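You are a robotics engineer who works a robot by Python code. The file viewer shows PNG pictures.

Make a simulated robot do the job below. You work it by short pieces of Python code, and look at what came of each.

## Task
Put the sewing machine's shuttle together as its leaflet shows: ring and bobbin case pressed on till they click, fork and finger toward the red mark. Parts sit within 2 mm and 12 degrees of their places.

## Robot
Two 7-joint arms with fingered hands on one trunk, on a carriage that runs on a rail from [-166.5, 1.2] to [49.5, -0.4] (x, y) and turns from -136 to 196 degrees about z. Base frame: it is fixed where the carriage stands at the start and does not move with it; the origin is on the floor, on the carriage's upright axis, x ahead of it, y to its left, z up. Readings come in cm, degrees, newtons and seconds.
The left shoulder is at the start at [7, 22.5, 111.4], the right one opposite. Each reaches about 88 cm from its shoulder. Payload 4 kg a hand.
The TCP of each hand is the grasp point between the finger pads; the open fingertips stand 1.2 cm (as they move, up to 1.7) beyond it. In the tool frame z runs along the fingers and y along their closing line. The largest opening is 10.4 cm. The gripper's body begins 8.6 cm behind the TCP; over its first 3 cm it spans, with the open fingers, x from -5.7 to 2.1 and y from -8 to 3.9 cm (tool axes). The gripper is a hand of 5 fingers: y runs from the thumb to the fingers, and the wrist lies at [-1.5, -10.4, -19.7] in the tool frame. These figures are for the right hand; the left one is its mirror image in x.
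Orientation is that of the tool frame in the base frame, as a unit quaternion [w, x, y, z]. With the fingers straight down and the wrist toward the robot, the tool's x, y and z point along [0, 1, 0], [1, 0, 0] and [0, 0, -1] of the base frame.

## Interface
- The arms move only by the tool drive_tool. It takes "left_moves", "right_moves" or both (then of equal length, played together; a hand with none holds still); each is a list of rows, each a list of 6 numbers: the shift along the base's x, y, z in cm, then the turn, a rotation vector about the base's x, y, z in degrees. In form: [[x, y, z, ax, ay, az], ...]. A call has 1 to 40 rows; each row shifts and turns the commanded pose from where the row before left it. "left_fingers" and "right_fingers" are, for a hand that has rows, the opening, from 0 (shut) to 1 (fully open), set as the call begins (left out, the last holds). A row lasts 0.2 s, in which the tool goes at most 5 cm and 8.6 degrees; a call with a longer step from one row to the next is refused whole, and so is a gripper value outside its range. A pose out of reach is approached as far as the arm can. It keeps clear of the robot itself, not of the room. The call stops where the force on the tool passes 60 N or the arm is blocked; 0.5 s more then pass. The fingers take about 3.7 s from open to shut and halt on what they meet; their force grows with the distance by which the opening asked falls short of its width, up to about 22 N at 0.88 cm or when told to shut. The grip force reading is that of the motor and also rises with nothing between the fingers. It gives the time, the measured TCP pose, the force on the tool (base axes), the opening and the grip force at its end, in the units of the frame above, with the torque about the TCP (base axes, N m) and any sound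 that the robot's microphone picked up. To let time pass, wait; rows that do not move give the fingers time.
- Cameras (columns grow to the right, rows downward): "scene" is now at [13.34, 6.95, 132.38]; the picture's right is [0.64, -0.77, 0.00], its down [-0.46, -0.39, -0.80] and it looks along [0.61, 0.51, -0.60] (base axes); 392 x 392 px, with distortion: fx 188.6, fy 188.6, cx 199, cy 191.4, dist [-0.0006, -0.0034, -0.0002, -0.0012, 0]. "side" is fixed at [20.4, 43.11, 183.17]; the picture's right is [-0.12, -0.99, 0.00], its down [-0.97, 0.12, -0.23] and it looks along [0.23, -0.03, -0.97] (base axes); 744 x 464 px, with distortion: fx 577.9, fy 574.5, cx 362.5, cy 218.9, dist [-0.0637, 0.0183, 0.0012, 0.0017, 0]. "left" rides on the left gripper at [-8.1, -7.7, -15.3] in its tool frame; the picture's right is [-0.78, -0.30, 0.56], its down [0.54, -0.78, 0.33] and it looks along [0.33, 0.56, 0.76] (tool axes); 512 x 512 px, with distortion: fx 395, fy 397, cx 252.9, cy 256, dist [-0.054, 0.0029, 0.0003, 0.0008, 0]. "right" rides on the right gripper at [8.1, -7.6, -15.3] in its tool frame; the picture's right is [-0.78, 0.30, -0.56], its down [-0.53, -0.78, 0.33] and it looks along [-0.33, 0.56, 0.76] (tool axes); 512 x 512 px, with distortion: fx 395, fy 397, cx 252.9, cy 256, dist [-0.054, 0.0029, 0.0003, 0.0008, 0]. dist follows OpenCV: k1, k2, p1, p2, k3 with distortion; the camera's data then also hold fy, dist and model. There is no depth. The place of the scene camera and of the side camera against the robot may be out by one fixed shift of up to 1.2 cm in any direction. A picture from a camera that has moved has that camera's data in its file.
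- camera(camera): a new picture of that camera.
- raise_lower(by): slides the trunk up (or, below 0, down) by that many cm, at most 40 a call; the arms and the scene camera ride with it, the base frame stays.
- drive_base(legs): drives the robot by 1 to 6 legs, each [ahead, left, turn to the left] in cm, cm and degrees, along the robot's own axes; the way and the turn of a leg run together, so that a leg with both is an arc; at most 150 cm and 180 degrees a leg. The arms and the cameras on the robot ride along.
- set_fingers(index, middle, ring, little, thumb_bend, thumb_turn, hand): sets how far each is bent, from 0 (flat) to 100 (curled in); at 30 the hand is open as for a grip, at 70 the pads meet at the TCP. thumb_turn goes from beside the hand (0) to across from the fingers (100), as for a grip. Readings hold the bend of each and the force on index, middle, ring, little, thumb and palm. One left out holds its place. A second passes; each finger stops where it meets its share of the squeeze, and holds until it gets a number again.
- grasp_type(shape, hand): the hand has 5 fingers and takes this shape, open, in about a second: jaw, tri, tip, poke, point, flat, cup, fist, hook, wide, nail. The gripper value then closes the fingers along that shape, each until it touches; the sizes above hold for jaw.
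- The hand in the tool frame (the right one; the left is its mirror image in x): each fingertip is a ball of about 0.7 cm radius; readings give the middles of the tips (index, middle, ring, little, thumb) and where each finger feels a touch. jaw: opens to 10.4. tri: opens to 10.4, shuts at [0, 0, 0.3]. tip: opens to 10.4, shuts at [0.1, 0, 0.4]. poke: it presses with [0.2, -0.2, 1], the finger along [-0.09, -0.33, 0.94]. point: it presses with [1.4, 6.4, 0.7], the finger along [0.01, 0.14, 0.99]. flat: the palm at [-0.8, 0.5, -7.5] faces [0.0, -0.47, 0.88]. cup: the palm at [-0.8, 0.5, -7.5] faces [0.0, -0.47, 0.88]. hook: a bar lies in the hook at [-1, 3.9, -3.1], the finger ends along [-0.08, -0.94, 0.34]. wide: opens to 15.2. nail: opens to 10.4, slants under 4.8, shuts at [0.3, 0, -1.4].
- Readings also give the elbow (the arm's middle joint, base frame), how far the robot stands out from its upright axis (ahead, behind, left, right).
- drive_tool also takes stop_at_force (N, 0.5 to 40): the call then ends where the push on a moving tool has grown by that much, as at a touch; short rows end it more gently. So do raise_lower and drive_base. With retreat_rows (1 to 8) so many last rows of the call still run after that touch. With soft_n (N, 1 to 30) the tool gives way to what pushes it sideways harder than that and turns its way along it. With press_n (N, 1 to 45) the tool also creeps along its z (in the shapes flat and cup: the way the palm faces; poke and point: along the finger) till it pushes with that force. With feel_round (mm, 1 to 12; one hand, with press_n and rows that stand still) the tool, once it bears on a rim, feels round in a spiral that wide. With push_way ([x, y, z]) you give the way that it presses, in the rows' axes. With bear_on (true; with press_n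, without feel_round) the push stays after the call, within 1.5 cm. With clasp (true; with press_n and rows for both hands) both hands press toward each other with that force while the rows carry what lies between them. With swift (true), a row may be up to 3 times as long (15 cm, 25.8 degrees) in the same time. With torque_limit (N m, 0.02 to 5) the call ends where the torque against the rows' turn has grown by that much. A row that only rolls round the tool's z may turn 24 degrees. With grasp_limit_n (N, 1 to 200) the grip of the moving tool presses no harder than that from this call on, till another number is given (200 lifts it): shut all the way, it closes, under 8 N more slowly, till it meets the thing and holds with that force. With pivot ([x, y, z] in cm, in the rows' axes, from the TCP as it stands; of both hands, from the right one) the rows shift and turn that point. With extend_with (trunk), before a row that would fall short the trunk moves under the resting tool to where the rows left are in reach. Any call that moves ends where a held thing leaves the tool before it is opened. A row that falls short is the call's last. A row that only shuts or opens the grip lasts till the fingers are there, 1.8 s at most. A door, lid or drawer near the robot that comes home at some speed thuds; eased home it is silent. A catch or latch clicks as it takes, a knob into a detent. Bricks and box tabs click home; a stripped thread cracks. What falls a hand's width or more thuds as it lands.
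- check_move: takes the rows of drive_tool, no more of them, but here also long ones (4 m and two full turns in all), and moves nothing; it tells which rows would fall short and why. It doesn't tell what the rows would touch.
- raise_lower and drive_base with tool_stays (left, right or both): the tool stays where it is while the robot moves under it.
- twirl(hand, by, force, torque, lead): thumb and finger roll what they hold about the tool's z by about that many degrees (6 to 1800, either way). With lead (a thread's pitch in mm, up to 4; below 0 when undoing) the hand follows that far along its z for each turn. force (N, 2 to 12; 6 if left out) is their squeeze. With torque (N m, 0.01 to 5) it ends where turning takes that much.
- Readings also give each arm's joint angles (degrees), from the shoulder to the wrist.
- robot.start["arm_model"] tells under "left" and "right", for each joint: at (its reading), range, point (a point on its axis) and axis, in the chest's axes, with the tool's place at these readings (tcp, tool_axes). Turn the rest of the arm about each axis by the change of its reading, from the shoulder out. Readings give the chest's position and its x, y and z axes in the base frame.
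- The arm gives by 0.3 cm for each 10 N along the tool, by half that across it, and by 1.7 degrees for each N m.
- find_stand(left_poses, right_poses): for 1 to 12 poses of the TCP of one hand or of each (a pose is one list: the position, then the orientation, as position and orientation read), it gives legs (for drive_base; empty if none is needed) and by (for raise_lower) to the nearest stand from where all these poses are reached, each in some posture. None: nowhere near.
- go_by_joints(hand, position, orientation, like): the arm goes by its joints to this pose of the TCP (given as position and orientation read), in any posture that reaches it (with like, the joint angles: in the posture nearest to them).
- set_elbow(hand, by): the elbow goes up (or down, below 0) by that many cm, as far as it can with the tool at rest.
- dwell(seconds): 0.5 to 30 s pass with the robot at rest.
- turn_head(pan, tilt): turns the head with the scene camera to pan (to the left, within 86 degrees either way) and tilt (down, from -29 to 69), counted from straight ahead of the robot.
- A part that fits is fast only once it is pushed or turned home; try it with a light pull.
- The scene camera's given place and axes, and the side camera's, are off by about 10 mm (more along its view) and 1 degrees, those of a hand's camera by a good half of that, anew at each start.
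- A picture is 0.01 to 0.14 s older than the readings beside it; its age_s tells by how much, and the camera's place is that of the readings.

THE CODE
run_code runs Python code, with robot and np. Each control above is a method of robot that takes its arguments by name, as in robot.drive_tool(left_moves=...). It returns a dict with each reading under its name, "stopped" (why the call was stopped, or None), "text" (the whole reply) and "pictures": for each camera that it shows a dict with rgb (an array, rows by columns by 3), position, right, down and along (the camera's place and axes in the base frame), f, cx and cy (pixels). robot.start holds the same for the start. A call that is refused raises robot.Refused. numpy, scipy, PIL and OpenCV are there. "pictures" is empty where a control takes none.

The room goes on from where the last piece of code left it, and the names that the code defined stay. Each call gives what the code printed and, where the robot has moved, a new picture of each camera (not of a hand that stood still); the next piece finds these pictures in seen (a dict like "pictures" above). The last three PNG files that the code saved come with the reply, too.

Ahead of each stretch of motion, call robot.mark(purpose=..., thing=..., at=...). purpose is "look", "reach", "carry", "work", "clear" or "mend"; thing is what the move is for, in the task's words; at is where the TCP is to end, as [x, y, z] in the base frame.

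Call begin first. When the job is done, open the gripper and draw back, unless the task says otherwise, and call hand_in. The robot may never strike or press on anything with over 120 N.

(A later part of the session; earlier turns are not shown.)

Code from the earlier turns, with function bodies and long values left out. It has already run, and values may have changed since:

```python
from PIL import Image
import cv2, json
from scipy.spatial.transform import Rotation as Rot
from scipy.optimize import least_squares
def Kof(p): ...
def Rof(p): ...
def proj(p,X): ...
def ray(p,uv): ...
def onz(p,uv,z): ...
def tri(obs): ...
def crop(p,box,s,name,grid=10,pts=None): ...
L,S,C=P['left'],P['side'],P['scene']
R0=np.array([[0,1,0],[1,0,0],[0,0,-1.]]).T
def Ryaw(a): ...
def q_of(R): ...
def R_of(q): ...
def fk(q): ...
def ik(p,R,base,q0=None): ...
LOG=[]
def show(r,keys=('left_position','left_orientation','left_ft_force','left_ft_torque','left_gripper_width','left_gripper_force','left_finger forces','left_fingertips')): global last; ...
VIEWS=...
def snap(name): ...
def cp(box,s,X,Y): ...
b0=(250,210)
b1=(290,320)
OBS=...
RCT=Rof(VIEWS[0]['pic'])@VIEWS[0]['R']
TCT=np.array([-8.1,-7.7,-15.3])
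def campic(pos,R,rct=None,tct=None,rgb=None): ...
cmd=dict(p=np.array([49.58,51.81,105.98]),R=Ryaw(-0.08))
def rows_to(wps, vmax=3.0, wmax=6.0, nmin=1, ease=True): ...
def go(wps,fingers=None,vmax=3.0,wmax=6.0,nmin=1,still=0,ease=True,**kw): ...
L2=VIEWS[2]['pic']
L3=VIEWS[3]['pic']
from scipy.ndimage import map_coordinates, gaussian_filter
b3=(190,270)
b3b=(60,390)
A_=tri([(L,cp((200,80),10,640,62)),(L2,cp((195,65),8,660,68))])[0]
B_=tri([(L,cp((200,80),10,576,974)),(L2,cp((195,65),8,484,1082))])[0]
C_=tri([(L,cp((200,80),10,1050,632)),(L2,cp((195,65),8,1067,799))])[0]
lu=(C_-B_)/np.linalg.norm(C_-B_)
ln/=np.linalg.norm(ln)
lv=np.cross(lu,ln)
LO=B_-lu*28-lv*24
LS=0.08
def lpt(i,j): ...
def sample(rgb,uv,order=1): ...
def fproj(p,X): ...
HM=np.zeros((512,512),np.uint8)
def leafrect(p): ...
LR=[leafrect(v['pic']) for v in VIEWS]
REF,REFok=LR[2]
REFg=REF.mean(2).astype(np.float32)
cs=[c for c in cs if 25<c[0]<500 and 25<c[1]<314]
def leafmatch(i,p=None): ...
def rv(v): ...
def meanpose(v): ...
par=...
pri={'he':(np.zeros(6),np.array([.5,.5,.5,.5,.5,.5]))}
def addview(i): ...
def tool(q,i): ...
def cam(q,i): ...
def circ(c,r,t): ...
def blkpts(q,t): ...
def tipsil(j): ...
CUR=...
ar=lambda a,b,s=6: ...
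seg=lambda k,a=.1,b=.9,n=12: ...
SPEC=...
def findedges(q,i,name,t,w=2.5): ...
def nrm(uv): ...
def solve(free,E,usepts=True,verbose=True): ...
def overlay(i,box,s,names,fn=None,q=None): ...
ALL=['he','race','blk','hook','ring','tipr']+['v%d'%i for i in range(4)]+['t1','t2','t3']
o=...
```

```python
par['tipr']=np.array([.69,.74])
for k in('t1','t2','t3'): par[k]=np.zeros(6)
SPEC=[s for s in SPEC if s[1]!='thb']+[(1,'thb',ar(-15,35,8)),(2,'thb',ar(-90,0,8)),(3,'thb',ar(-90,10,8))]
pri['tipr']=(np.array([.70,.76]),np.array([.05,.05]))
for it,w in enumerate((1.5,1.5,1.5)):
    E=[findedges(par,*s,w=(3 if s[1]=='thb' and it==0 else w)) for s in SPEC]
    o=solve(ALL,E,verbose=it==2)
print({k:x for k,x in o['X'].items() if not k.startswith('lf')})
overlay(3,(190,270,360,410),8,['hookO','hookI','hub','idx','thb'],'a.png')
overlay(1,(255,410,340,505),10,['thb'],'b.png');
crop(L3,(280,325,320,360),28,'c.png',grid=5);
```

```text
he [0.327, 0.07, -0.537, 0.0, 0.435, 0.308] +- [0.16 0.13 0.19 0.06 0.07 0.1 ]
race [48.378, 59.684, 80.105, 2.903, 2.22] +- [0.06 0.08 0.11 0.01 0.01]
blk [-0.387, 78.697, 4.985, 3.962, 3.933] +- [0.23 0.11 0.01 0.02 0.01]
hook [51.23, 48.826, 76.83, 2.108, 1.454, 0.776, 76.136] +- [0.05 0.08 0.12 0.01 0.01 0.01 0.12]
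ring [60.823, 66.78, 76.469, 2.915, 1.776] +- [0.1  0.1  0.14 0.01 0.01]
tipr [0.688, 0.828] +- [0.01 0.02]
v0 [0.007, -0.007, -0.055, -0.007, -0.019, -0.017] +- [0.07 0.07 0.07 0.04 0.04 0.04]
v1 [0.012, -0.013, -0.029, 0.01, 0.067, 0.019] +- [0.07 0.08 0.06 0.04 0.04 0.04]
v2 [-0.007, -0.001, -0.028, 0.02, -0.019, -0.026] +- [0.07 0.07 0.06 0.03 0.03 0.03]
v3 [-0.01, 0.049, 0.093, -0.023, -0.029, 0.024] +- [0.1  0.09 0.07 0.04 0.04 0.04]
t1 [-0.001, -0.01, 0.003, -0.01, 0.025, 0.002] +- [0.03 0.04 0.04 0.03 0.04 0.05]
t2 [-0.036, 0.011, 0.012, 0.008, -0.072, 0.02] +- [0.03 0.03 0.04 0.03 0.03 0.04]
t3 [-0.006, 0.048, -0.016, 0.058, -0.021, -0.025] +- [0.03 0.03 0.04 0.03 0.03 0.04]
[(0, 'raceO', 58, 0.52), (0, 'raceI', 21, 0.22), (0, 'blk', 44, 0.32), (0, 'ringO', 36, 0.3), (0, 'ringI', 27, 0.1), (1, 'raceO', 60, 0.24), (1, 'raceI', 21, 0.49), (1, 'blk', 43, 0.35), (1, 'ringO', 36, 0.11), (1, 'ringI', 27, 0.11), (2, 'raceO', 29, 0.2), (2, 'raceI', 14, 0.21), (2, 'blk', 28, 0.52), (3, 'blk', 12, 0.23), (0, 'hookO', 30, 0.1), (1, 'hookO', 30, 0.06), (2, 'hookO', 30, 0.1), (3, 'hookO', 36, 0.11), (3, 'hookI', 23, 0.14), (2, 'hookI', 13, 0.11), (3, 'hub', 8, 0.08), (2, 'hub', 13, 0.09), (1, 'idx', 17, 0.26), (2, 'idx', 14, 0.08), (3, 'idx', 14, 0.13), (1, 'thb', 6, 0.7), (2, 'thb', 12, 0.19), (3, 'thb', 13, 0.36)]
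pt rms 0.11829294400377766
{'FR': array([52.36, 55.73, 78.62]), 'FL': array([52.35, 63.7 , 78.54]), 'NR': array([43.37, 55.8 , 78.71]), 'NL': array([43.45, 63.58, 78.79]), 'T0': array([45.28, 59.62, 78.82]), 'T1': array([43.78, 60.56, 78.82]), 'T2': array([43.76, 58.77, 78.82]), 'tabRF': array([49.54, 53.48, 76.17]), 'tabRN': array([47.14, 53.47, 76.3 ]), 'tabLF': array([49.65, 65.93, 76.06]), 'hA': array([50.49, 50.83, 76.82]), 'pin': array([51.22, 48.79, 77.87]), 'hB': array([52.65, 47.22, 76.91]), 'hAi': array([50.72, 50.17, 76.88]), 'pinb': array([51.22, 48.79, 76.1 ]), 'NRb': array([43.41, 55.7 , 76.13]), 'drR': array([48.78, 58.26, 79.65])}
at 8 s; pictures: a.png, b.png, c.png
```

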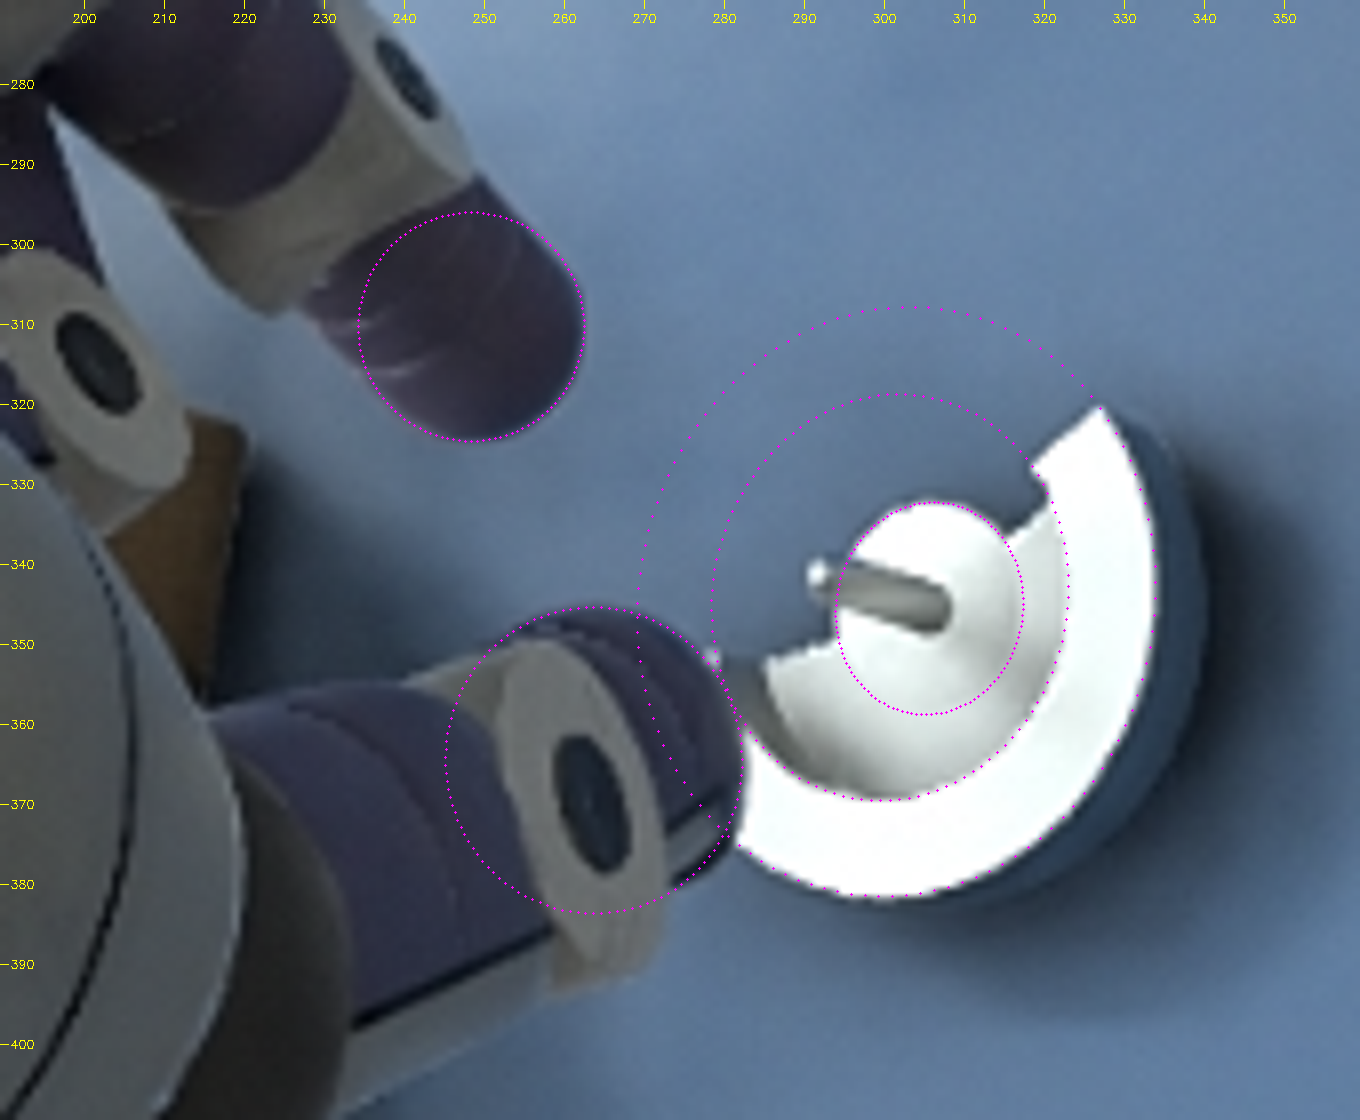

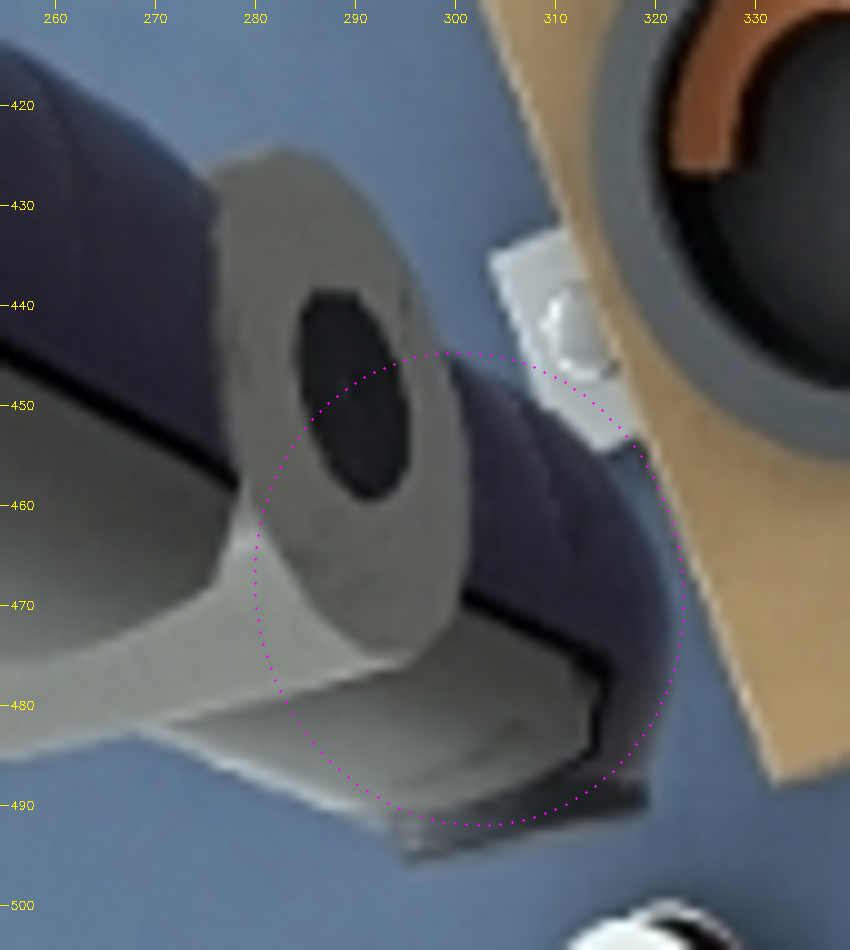

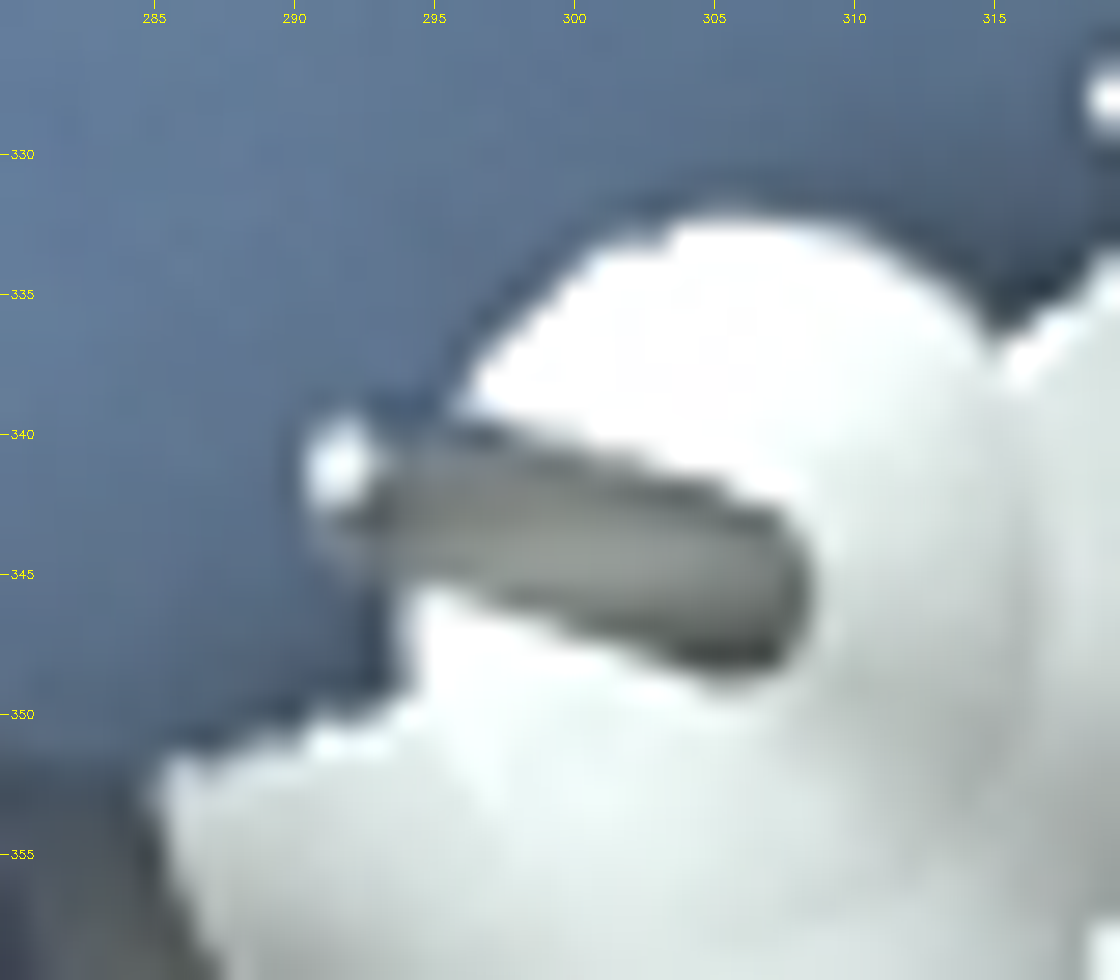

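```python
def raw(rows,sync=False,**kw):
    rows=[[float(x) for x in (list(r)+[0,0,0])[:6]] for r in rows]
    r=robot.drive_tool(left_moves=rows,**kw)
    for w in rows:
        cmd['p']=cmd['p']+np.array(w[:3]);cmd['R']=rv(w[3:])@cmd['R']
    show(r)
    print('cmd',cmd['p'],'err',np.array(r['left_position'])-cmd['p'],Rot.from_matrix(R_of(r['left_orientation'])@cmd['R'].T).as_rotvec(degrees=True),'stopped',r['stopped'])
    if r['stopped'] or sync: cmd['p'][2]=r['left_position'][2]
    LOG.append((dict(p=cmd['p'].copy(),R=cmd['R']),r))
    return r
def view(name,usecmd=True):
    v=snap(name)
    if usecmd: v['cmd']=dict(p=cmd['p'].copy(),R=cmd['R'])
    i=len(VIEWS)-1;addview(i);print('view',i,'cam-derived tcp',v['pic']['position']-Rof(v['pic']).T@RCT@TCT);return i
rows=rows_to([((51.2,48.8,79.6),Ryaw(31.2)),((51.2,48.8,78.5),Ryaw(31.2))],vmax=0.5,ease=False)+[[0,0,-0.07]]*13
r=raw(rows,stop_at_force=1.5)
i=view('v4')
overlay(i,(190,270,330,410),8,['hookO','hookI','hub','idx','thb'],'a.png');
```

```text
clock: 11.8
left_position: [51.27, 48.86, 78.26]
left_orientation: [-0.001, 0.489, 0.872, 0.001]
left_ft_force: [-0.1, 0.5, -0.9]
left_ft_torque: [0.0, -0.01, 0.04]
left_gripper_width: 0.98
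left_gripper_force: 0.0
left_shape: tip
left_bend: [64.0, 93.0, 95.0, 96.0, 66.0, 100.0]
left_finger forces: [0.0, 0.0, 0.0, 0.0, 0.2, 0.1]
left_fingertips: [[-0.02, 1.34, 0.45], [0.88, -0.44, -4.69], [2.51, -0.7, -5.47], [3.62, -0.87, -6.22], [0.01, -1.41, 0.31]]
left_joint angles: [-34.6, 45.9, 32.9, 127.8, 32.2, -74.6, 40.3]
left_elbow: [10.04, 47.42, 91.87]
left joints allow a turn about the tool's z of: [220.0, -50.0]
robot x, y, heading: [14.85, -0.24, -0.2]
chest position: [14.96, -0.07, 111.48]
stopped in row 18 (left hand): the force on the tool changed by as much as was asked; the commanded pose now lies on the row's line, as far along as the tool got
cmd [51.2  48.8  77.59] err [0.07 0.06 0.67] [0.16 0.04 0.23] stopped stopped in row 18 (left hand): the force on the tool changed by as much as was asked; the commanded pose now lies on the row's line, as far along as the tool got
view 4 cam-derived tcp [51.24 48.83 78.13]
at 12 s; pictures: scene, left, side, a.png
```

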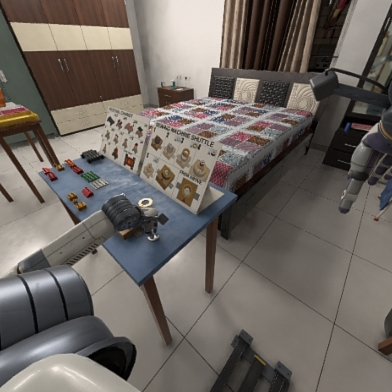

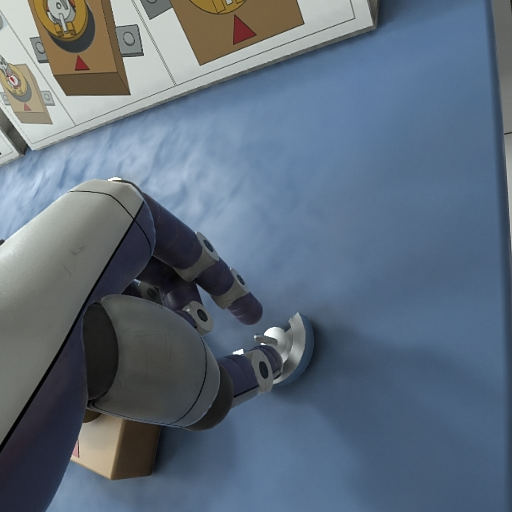

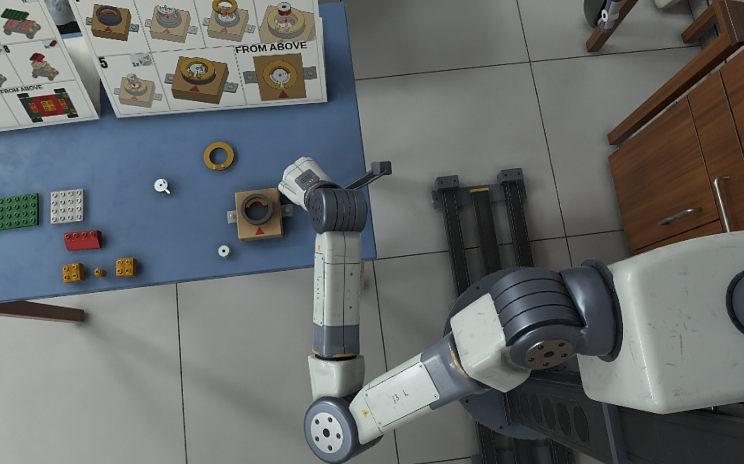

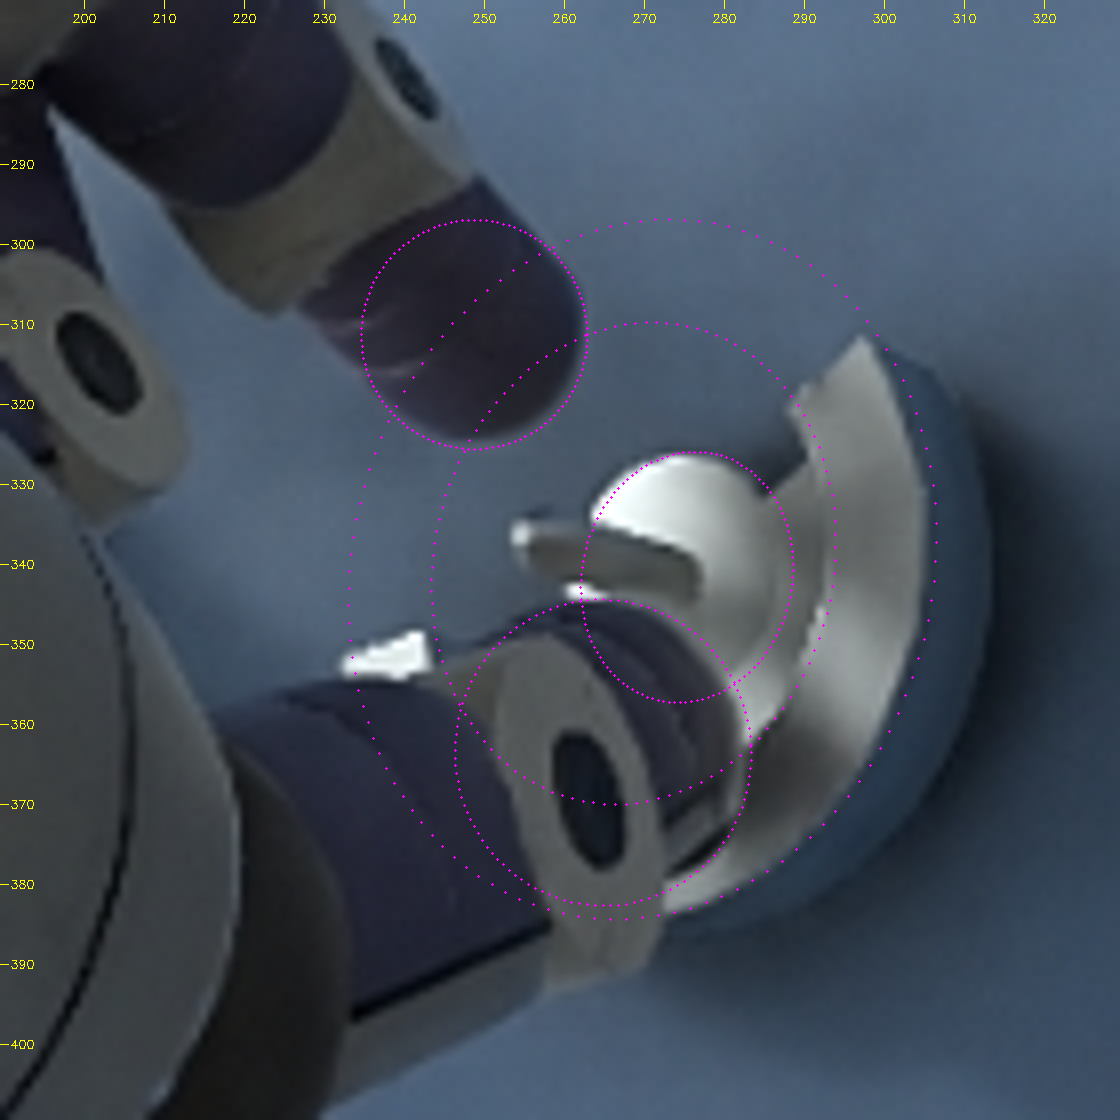

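```python
print(len(rows),np.cumsum(np.array([r_[2] for r_ in rows]))+82.5)
print(leafmatch(4))
SPEC+=[(4,'hookO',ar(205,305,4)),(4,'hub',ar(-30,60,10)),(4,'blk',np.r_[seg(2,.6,.95,6),seg(3,.03,.2,5)]),(4,'idx',ar(-20,110,10))]
OBS['hB'][4]=cp(b3,8,862,332);OBS['hAi'][4]=cp(b3,8,425,627);OBS['pin'][4]=cp(b3,8,521,535)
ALL+=['v4','t4']
for it,w in enumerate((2.5,1.5)):
    E=[findedges(par,*s,w=(w if s[0]==4 else 1.5)) for s in SPEC]
    o=solve(ALL,E,verbose=it==1)
for i in (3,4):
    p,R=tool(par,i);print(i,p,Rot.from_matrix(R@Ryaw(31.2).T).as_rotvec(degrees=True),'hook rim centre in tool',R.T@(par['hook'][:3]-p),'pin',R.T@(o['X']['pin']-p))
```

```text
22 [82.06 81.61 81.17 80.73 80.29 79.84 79.4  78.95 78.5  78.43 78.36 78.29 78.22 78.15 78.08 78.01 77.94 77.87 77.8  77.73 77.66 77.59]
2
he [0.383, 0.122, -0.603, -0.018, 0.444, 0.327] +- [0.15 0.11 0.19 0.06 0.07 0.09]
race [48.366, 59.718, 80.112, 2.903, 2.219] +- [0.06 0.07 0.1  0.01 0.01]
blk [-0.432, 78.706, 4.983, 3.96, 3.935] +- [0.23 0.1  0.01 0.02 0.01]
hook [51.205, 48.861, 76.832, 2.104, 1.449, 0.777, 76.15] +- [0.04 0.07 0.11 0.01 0.01 0.01 0.11]
ring [60.803, 66.804, 76.493, 2.915, 1.777] +- [0.09 0.09 0.13 0.01 0.01]
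tipr [0.685, 0.827] +- [0.01 0.02]
v0 [-0.008, -0.019, -0.081, -0.005, -0.019, -0.012] +- [0.07 0.07 0.06 0.04 0.04 0.04]
v1 [-0.004, -0.018, -0.055, 0.01, 0.06, 0.017] +- [0.07 0.08 0.06 0.04 0.04 0.04]
v2 [-0.008, -0.033, -0.052, 0.014, -0.009, -0.029] +- [0.07 0.07 0.06 0.03 0.03 0.03]
v3 [0.006, -0.027, 0.064, -0.037, 0.005, 0.022] +- [0.1  0.08 0.06 0.03 0.03 0.03]
t1 [-0.0, -0.021, 0.011, -0.012, 0.02, 0.003] +- [0.03 0.04 0.04 0.03 0.04 0.05]
t2 [-0.035, 0.0, 0.015, 0.009, -0.076, 0.021] +- [0.03 0.03 0.04 0.03 0.03 0.04]
t3 [-0.005, 0.038, -0.013, 0.058, -0.027, -0.022] +- [0.03 0.03 0.04 0.03 0.03 0.04]
v4 [-0.006, 0.143, 0.106, 0.019, -0.037, 0.001] +- [0.11 0.08 0.07 0.03 0.03 0.04]
t4 [-0.002, 0.045, -0.019, 0.0, 0.0, 0.0] +- [0.03 0.03 0.04 0.05 0.05 0.05]
[(0, 'raceO', 58, 0.52), (0, 'raceI', 21, 0.21), (0, 'blk', 44, 0.32), (0, 'ringO', 36, 0.31), (0, 'ringI', 27, 0.11), (1, 'raceO', 60, 0.24), (1, 'raceI', 21, 0.48), (1, 'blk', 43, 0.36), (1, 'ringO', 36, 0.11), (1, 'ringI', 27, 0.11), (2, 'raceO', 29, 0.21), (2, 'raceI', 14, 0.21), (2, 'blk', 28, 0.51), (3, 'blk', 12, 0.23), (0, 'hookO', 30, 0.1), (1, 'hookO', 30, 0.08), (2, 'hookO', 30, 0.1), (3, 'hookO', 36, 0.11), (3, 'hookI', 23, 0.15), (2, 'hookI', 13, 0.09), (3, 'hub', 8, 0.07), (2, 'hub', 13, 0.08), (1, 'idx', 17, 0.25), (2, 'idx', 14, 0.1), (3, 'idx', 14, 0.13), (1, 'thb', 6, 0.69), (2, 'thb', 12, 0.19), (3, 'thb', 13, 0.37), (4, 'hookO', 26, 0.26), (4, 'hub', 10, 0.08), (4, 'blk', 6, 0.46), (4, 'idx', 14, 0.13)]
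pt rms 0.12010587262677509
3 [50.85 48.35 82.45] [0.08 0.13 0.38] hook rim centre in tool [0.23 0.58 5.62] pin [0.2  0.55 4.55]
4 [51.26 48.79 78.22] [0.15 0.21 0.4 ] hook rim centre in tool [ 0.08 -0.    1.38] pin [ 0.05 -0.03  0.31]
at 12 s; pictures: none, as the robot has not moved
```

```python
cmd['p'][2]=78.21
r=raw([[0,0,-0.16]]+[[0,0,0]]*5,left_fingers=0.0,grasp_limit_n=6)
i=view('v5')
overlay(i,(190,270,330,410),8,['hookO','hookI','hub','idx','thb'],'a.png');
```

```text
clock: 13.4
left_position: [51.26, 48.78, 77.9]
left_orientation: [-0.001, 0.489, 0.872, 0.001]
left_ft_force: [0.7, 0.0, -0.5]
left_mean force: [0.04, -0.04, 0.29]
left_ft_torque: [0.01, 0.0, 0.0]
left_gripper_width: 0.0
left_gripper_force: 2.8
left_shape: tip
left_bend: [66.0, 97.0, 99.0, 100.0, 70.0, 100.0]
left_finger forces: [4.1, 0.0, 0.1, 0.0, 4.2, 0.1]
left_fingertips: [[-0.13, 0.77, 0.5], [0.78, -0.38, -5.4], [2.52, -0.58, -6.16], [3.66, -0.71, -6.63], [0.0, -0.66, 0.39]]
left_touch: [[-0.02, 0.23, 0.47], -, -, -, [0.01, -0.14, 0.29]]
left_joint angles: [-34.7, 45.7, 32.7, 127.8, 31.8, -74.3, 40.3]
left_elbow: [10.43, 47.69, 91.53]
left joints allow a turn about the tool's z of: [220.0, -50.0]
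robot x, y, heading: [14.85, -0.24, -0.2]
chest position: [14.97, -0.06, 111.48]
cmd [51.2  48.8  78.05] err [ 0.06 -0.02 -0.15] [0.16 0.04 0.23] stopped None
view 5 cam-derived tcp [51.1  48.63 77.8 ]
at 13 s; pictures: scene, left, side, a.png
```

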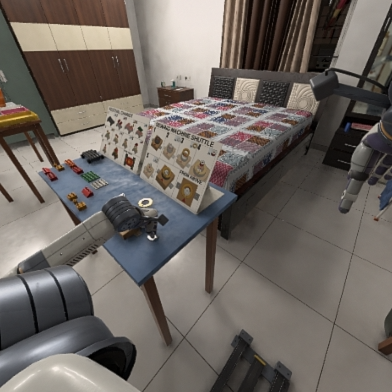

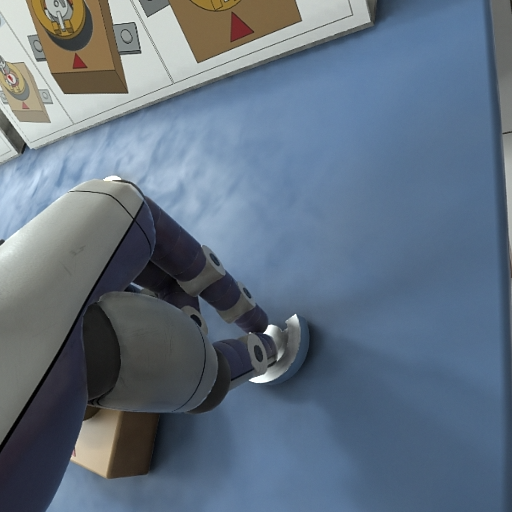

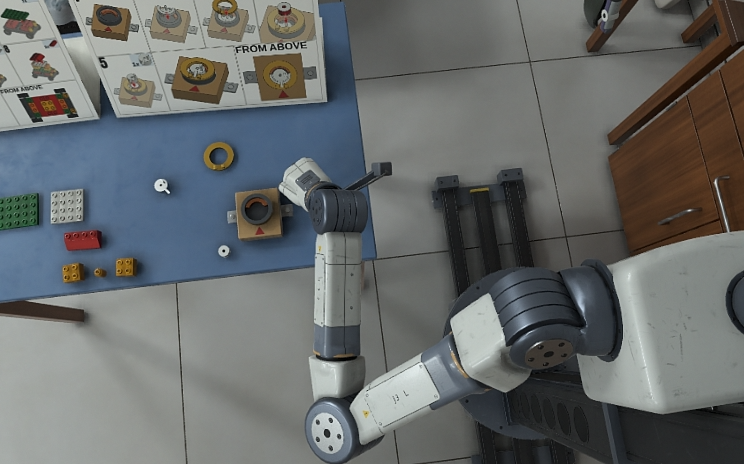

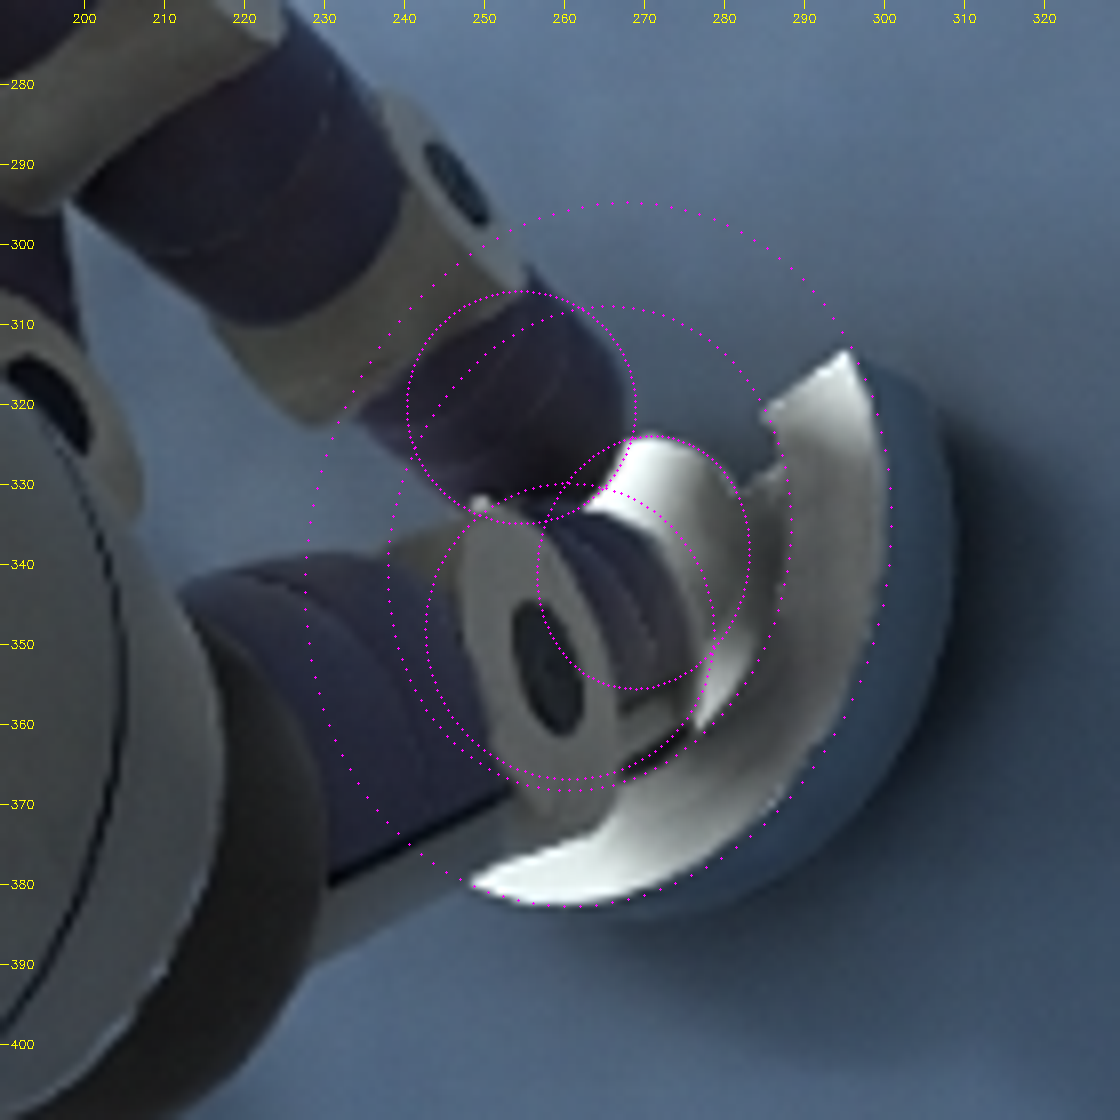

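```python
cmd['p'][2]=77.87; VIEWS[5]['cmd']['p'][2]=77.87; meanpose(VIEWS[5])
robot.mark(purpose='carry',thing='shuttle hook',at=[48.35,59.7,80.8])
r=go([((51.2,48.8,81.0),Ryaw(31.2))],vmax=0.8)
i=view('v6')
crop(VIEWS[i]['pic'],(190,270,330,410),8,'a.png');
```

```text
clock: 14.9
left_position: [51.25, 48.94, 81.04]
left_orientation: [-0.001, 0.489, 0.872, 0.001]
left_ft_force: [-0.3, -0.3, -0.6]
left_ft_torque: [-0.03, 0.04, 0.01]
left_gripper_width: 0.0
left_gripper_force: 2.9
left_shape: tip
left_bend: [66.0, 97.0, 99.0, 100.0, 70.0, 100.0]
left_finger forces: [4.3, 0.1, 0.1, 0.1, 4.1, 0.0]
left_fingertips: [[-0.13, 0.77, 0.5], [0.78, -0.38, -5.4], [2.52, -0.58, -6.16], [3.66, -0.71, -6.63], [0.0, -0.66, 0.39]]
left_touch: [[0.0, 0.33, 0.49], -, -, -, [-0.02, -0.06, 0.38]]
left_joint angles: [-34.2, 47.5, 36.9, 130.1, 35.8, -78.7, 40.0]
left_elbow: [10.75, 48.36, 92.12]
left joints allow a turn about the tool's z of: [220.0, -50.0]
robot x, y, heading: [14.85, -0.24, -0.2]
chest position: [14.97, -0.07, 111.48]
cmd [51.2 48.8 81. ] err [0.05 0.14 0.04] [0.16 0.04 0.23] stopped None
view 6 cam-derived tcp [51.1  48.85 81.02]
at 15 s; pictures: scene, left, side, a.png
```

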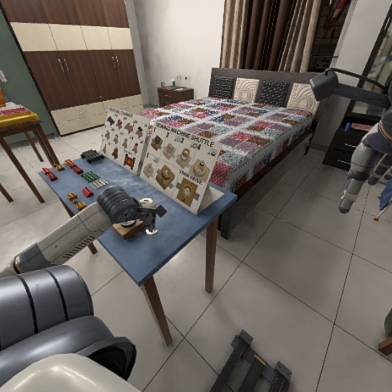

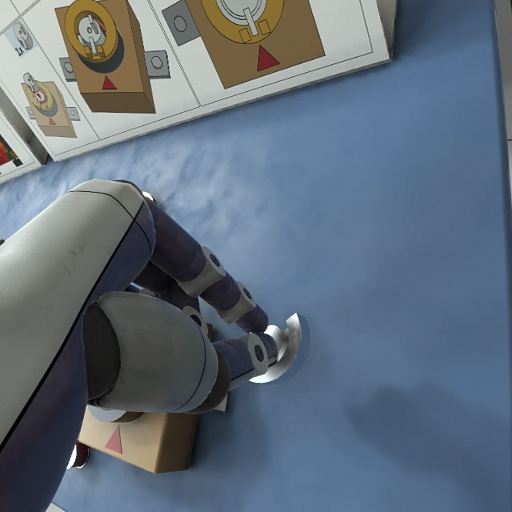

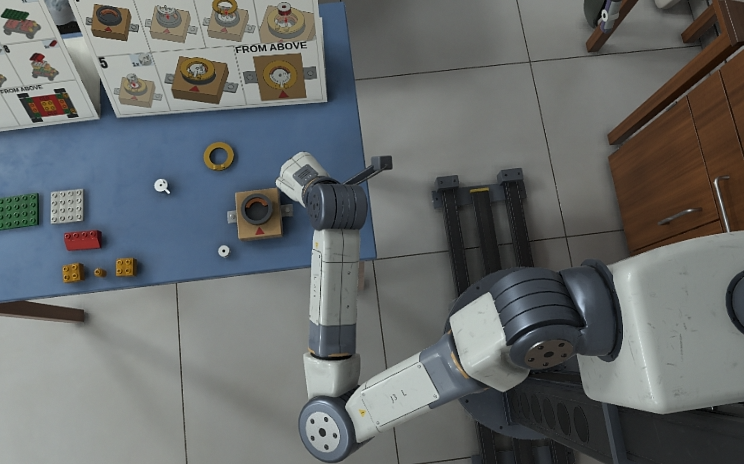

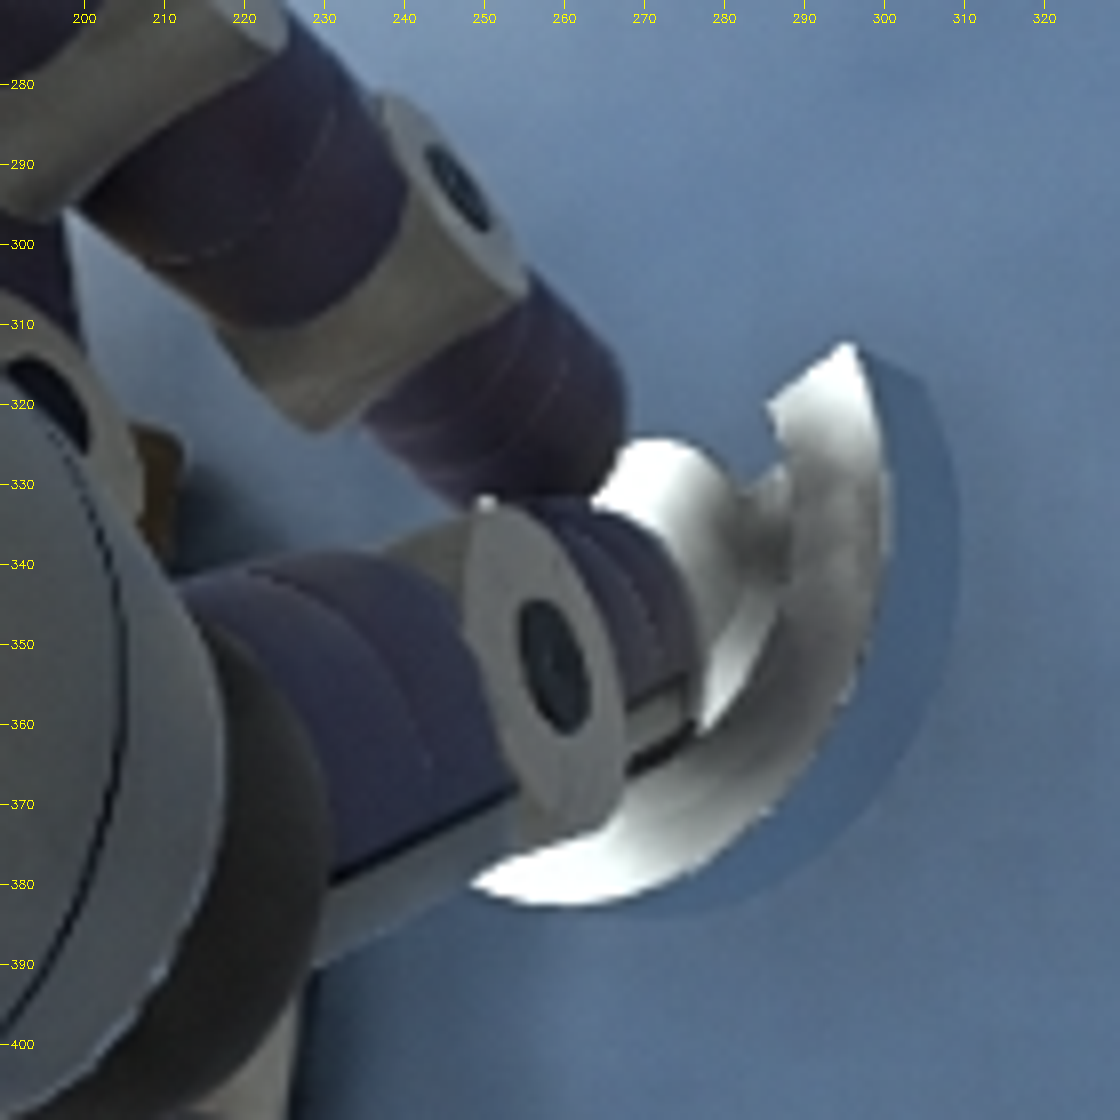

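```python
def inhand(q,i,X):
    p,R=tool(q,i);h=q['h%d'%i];return p+(np.asarray(X)@rv(h[:3]).T+h[3:])@(R@R0.T).T
def polar(r,a,z): a=np.radians(a);r=np.asarray(r,float);return np.stack([r*np.cos(a),r*np.sin(a),0*r+z],-1)
hk=par['hook'];X=o['X']
aA=np.degrees(np.arctan2(*(X['hA']-hk[:3])[[1,0]]));aB=np.degrees(np.arctan2(*(X['hB']-hk[:3])[[1,0]]));print(aA,aB,(aA+aB)/2,(aA-aB)/2)
HB=-(aA-aB)/2
CUR['h_O']=lambda q,i,t,c:inhand(q,i,circ([0,0,0],q['hook'][3],t))
CUR['h_I']=lambda q,i,t,c:inhand(q,i,circ([0,0,0],q['hook'][4],t))
CUR['h_hub']=lambda q,i,t,c:inhand(q,i,circ([0,0,-.69],q['hook'][5],t))
CUR['h_B']=lambda q,i,t,c:inhand(q,i,polar(t,HB,0))
CUR['h_bot']=lambda q,i,t,c:inhand(q,i,circ([0,0,-q['hh'][0]],q['hook'][3],t))
CUR['hookBot']=lambda q,i,t,c:circ(q['hook'][:3]-[0,0,q['hh'][0]],q['hook'][3],t)
CUR['h_pin']=lambda q,i,t,c:inhand(q,i,np.outer(t,[0,0,1]))
def ptobs(i,name,t,uv,k=1): return (i,name,np.array([t,t]*k,float),np.array([uv,uv]*k,float),np.array([[1.,0],[0,1]]*k))
par['hh']=np.array([1.0])
for it in range(2): solve(['hh'],[findedges(par,j,'hookBot',ar(225,290,5),1.5) for j in(3,4)],False,it==1)
def fithook(i,init):
    par['h%d'%i]=np.array(init,float);pri['h%d'%i]=(np.array(init,float),np.array([3,3,10,.3,.3,.05]))
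    for it,w in enumerate((3,1.5,1.5)):
        Eh=[findedges(par,i,n,t,w) for n,t in [('h_O',ar(180,272,4)),('h_hub',ar(-45,0,8)),('h_B',np.linspace(1.6,2,5)),('h_bot',ar(215,265,8))]]
        solve(['h%d'%i],Eh,False,it==2)
    return Eh
fithook(5,[0,0,-4,.05,0,-1.04]);fithook(6,[0,0,-3,.05,0,-1.04])
overlay(6,(190,270,330,410),8,['h_O','h_I','h_hub','h_bot',('h_B',np.linspace(1.45,2.1,9)),('h_pin',np.linspace(-.7,1.05,8))],'a.png');
```

```text
110.08682237687775 -48.42088651485605 30.83296793101085 79.25385444586689
hh [0.881] +- [0.01]
[(3, 'hookBot', 14, 0.13), (4, 'hookBot', 14, 0.11)]
h5 [0.458, 1.59, -6.454, 0.096, 0.114, -1.056] +- [0.56 0.44 0.39 0.02 0.02 0.05]
[(5, 'h_O', 24, 0.22), (5, 'h_hub', 6, 0.42), (5, 'h_B', 5, 0.04), (5, 'h_bot', 7, 0.12)]
h6 [-0.699, 2.149, -5.41, 0.073, 0.085, -1.052] +- [0.61 0.43 0.4  0.02 0.02 0.05]
[(6, 'h_O', 24, 0.5), (6, 'h_hub', 6, 0.15), (6, 'h_B', 5, 0.04), (6, 'h_bot', 6, 0.1)]
at 15 s; pictures: a.png
```

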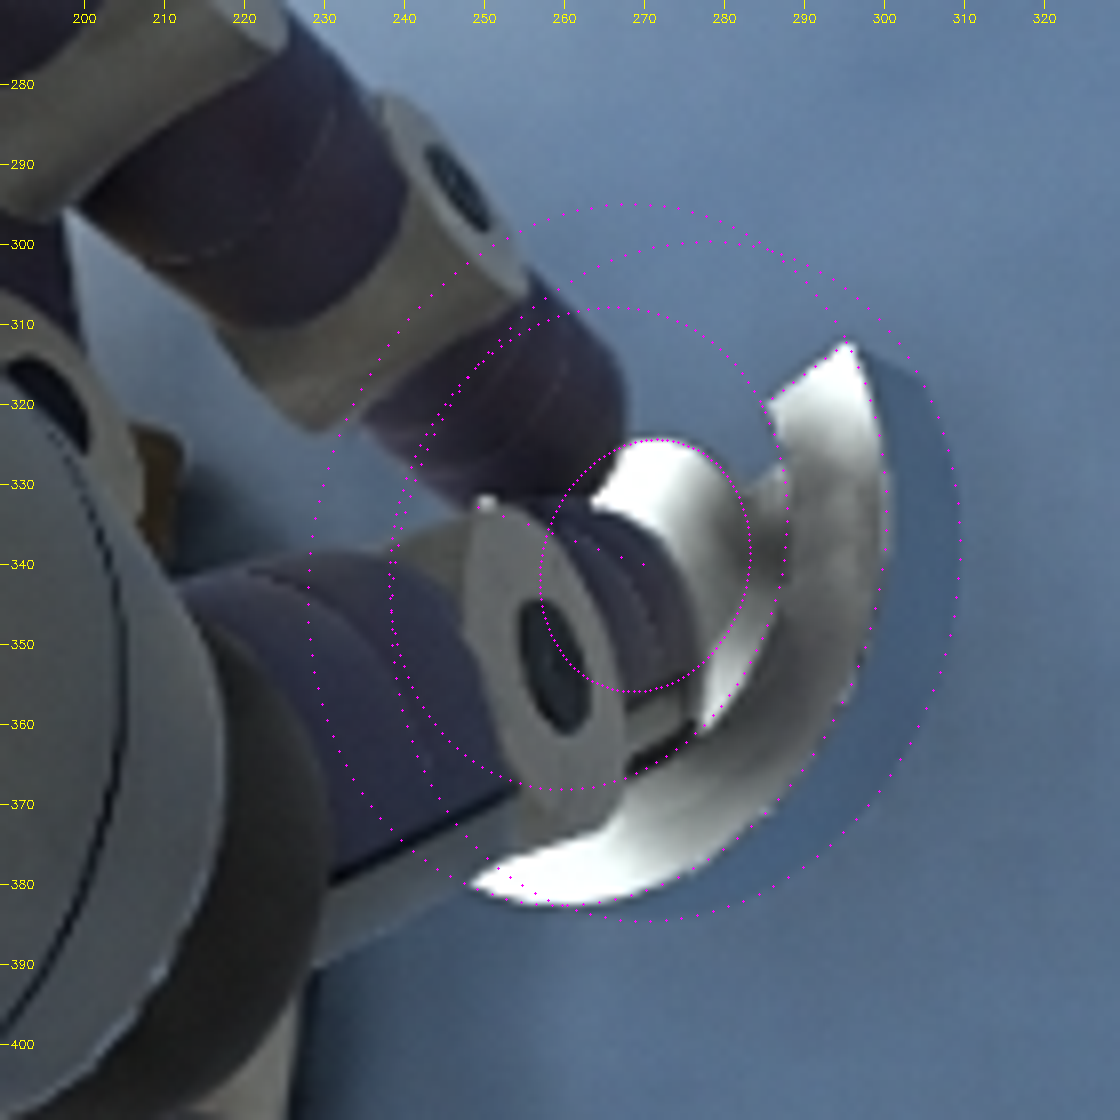

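```python
for nm,a,b in [('Ri',(390,680),(437,672)),('Ro',(416,646),(460,648)),('Li',(240,774),(272,750)),('Lo',(207,777),(224,748))]:
    Xp,e=tri([(cam(par,0),cp(b0,8,*a)),(cam(par,1),cp(b1,7,*b))]);d=Xp-par['race'][:3];print(nm,d,np.hypot(*d[:2]),np.degrees(np.arctan2(d[1],d[0])))
r=go([((51.0,50.0,83.6),Ryaw(28)),((48.6,58.3,84.0),Ryaw(7)),((48.29,59.62,82.8),Ryaw(4.8))],vmax=1.6,wmax=4)
i=view('v7')
par['h7']=par['h6'].copy()
overlay(i,(180,250,370,460),6,['h_O','h_bot','raceO','raceI','blk'],'a.png');
```

```text
Ri [ 0.38 -1.43 -0.52] 1.4771117620495327 -75.15789443085556
Ro [ 0.49 -2.07 -0.22] 2.1223044707570944 -76.70064961438149
Li [ 0.38  1.45 -0.5 ] 1.5025905572177156 75.17637945407942
Lo [ 0.71  2.12 -0.58] 2.231394764152367 71.52828958550451
clock: 17.5
left_position: [48.38, 59.65, 82.9]
left_orientation: [0.0, 0.676, 0.737, -0.002]
left_ft_force: [-1.9, 0.1, -0.5]
left_ft_torque: [0.04, 0.01, -0.02]
left_gripper_width: 0.0
left_gripper_force: 3.0
left_shape: tip
left_bend: [66.0, 97.0, 99.0, 100.0, 70.0, 100.0]
left_finger forces: [4.3, 0.1, 0.1, 0.0, 4.1, 0.0]
left_fingertips: [[-0.13, 0.77, 0.5], [0.78, -0.38, -5.4], [2.52, -0.58, -6.16], [3.66, -0.71, -6.63], [0.0, -0.66, 0.39]]
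left_touch: [[0.07, 0.28, 0.52], -, -, -, [-0.03, -0.12, 0.44]]
left_joint angles: [-41.2, 48.9, 57.3, 108.1, 71.5, -69.5, -13.0]
left_elbow: [8.73, 48.99, 94.91]
left joints allow a turn about the tool's z of: [170.0, -140.0]
robot x, y, heading: [14.85, -0.24, -0.2]
chest position: [14.93, 0.0, 111.46]
cmd [48.29 59.62 82.8 ] err [0.09 0.03 0.1 ] [-0.17  0.16  0.14] stopped None
view 7 cam-derived tcp [48.43 59.65 82.77]
at 17 s; pictures: scene, left, side, a.png
```

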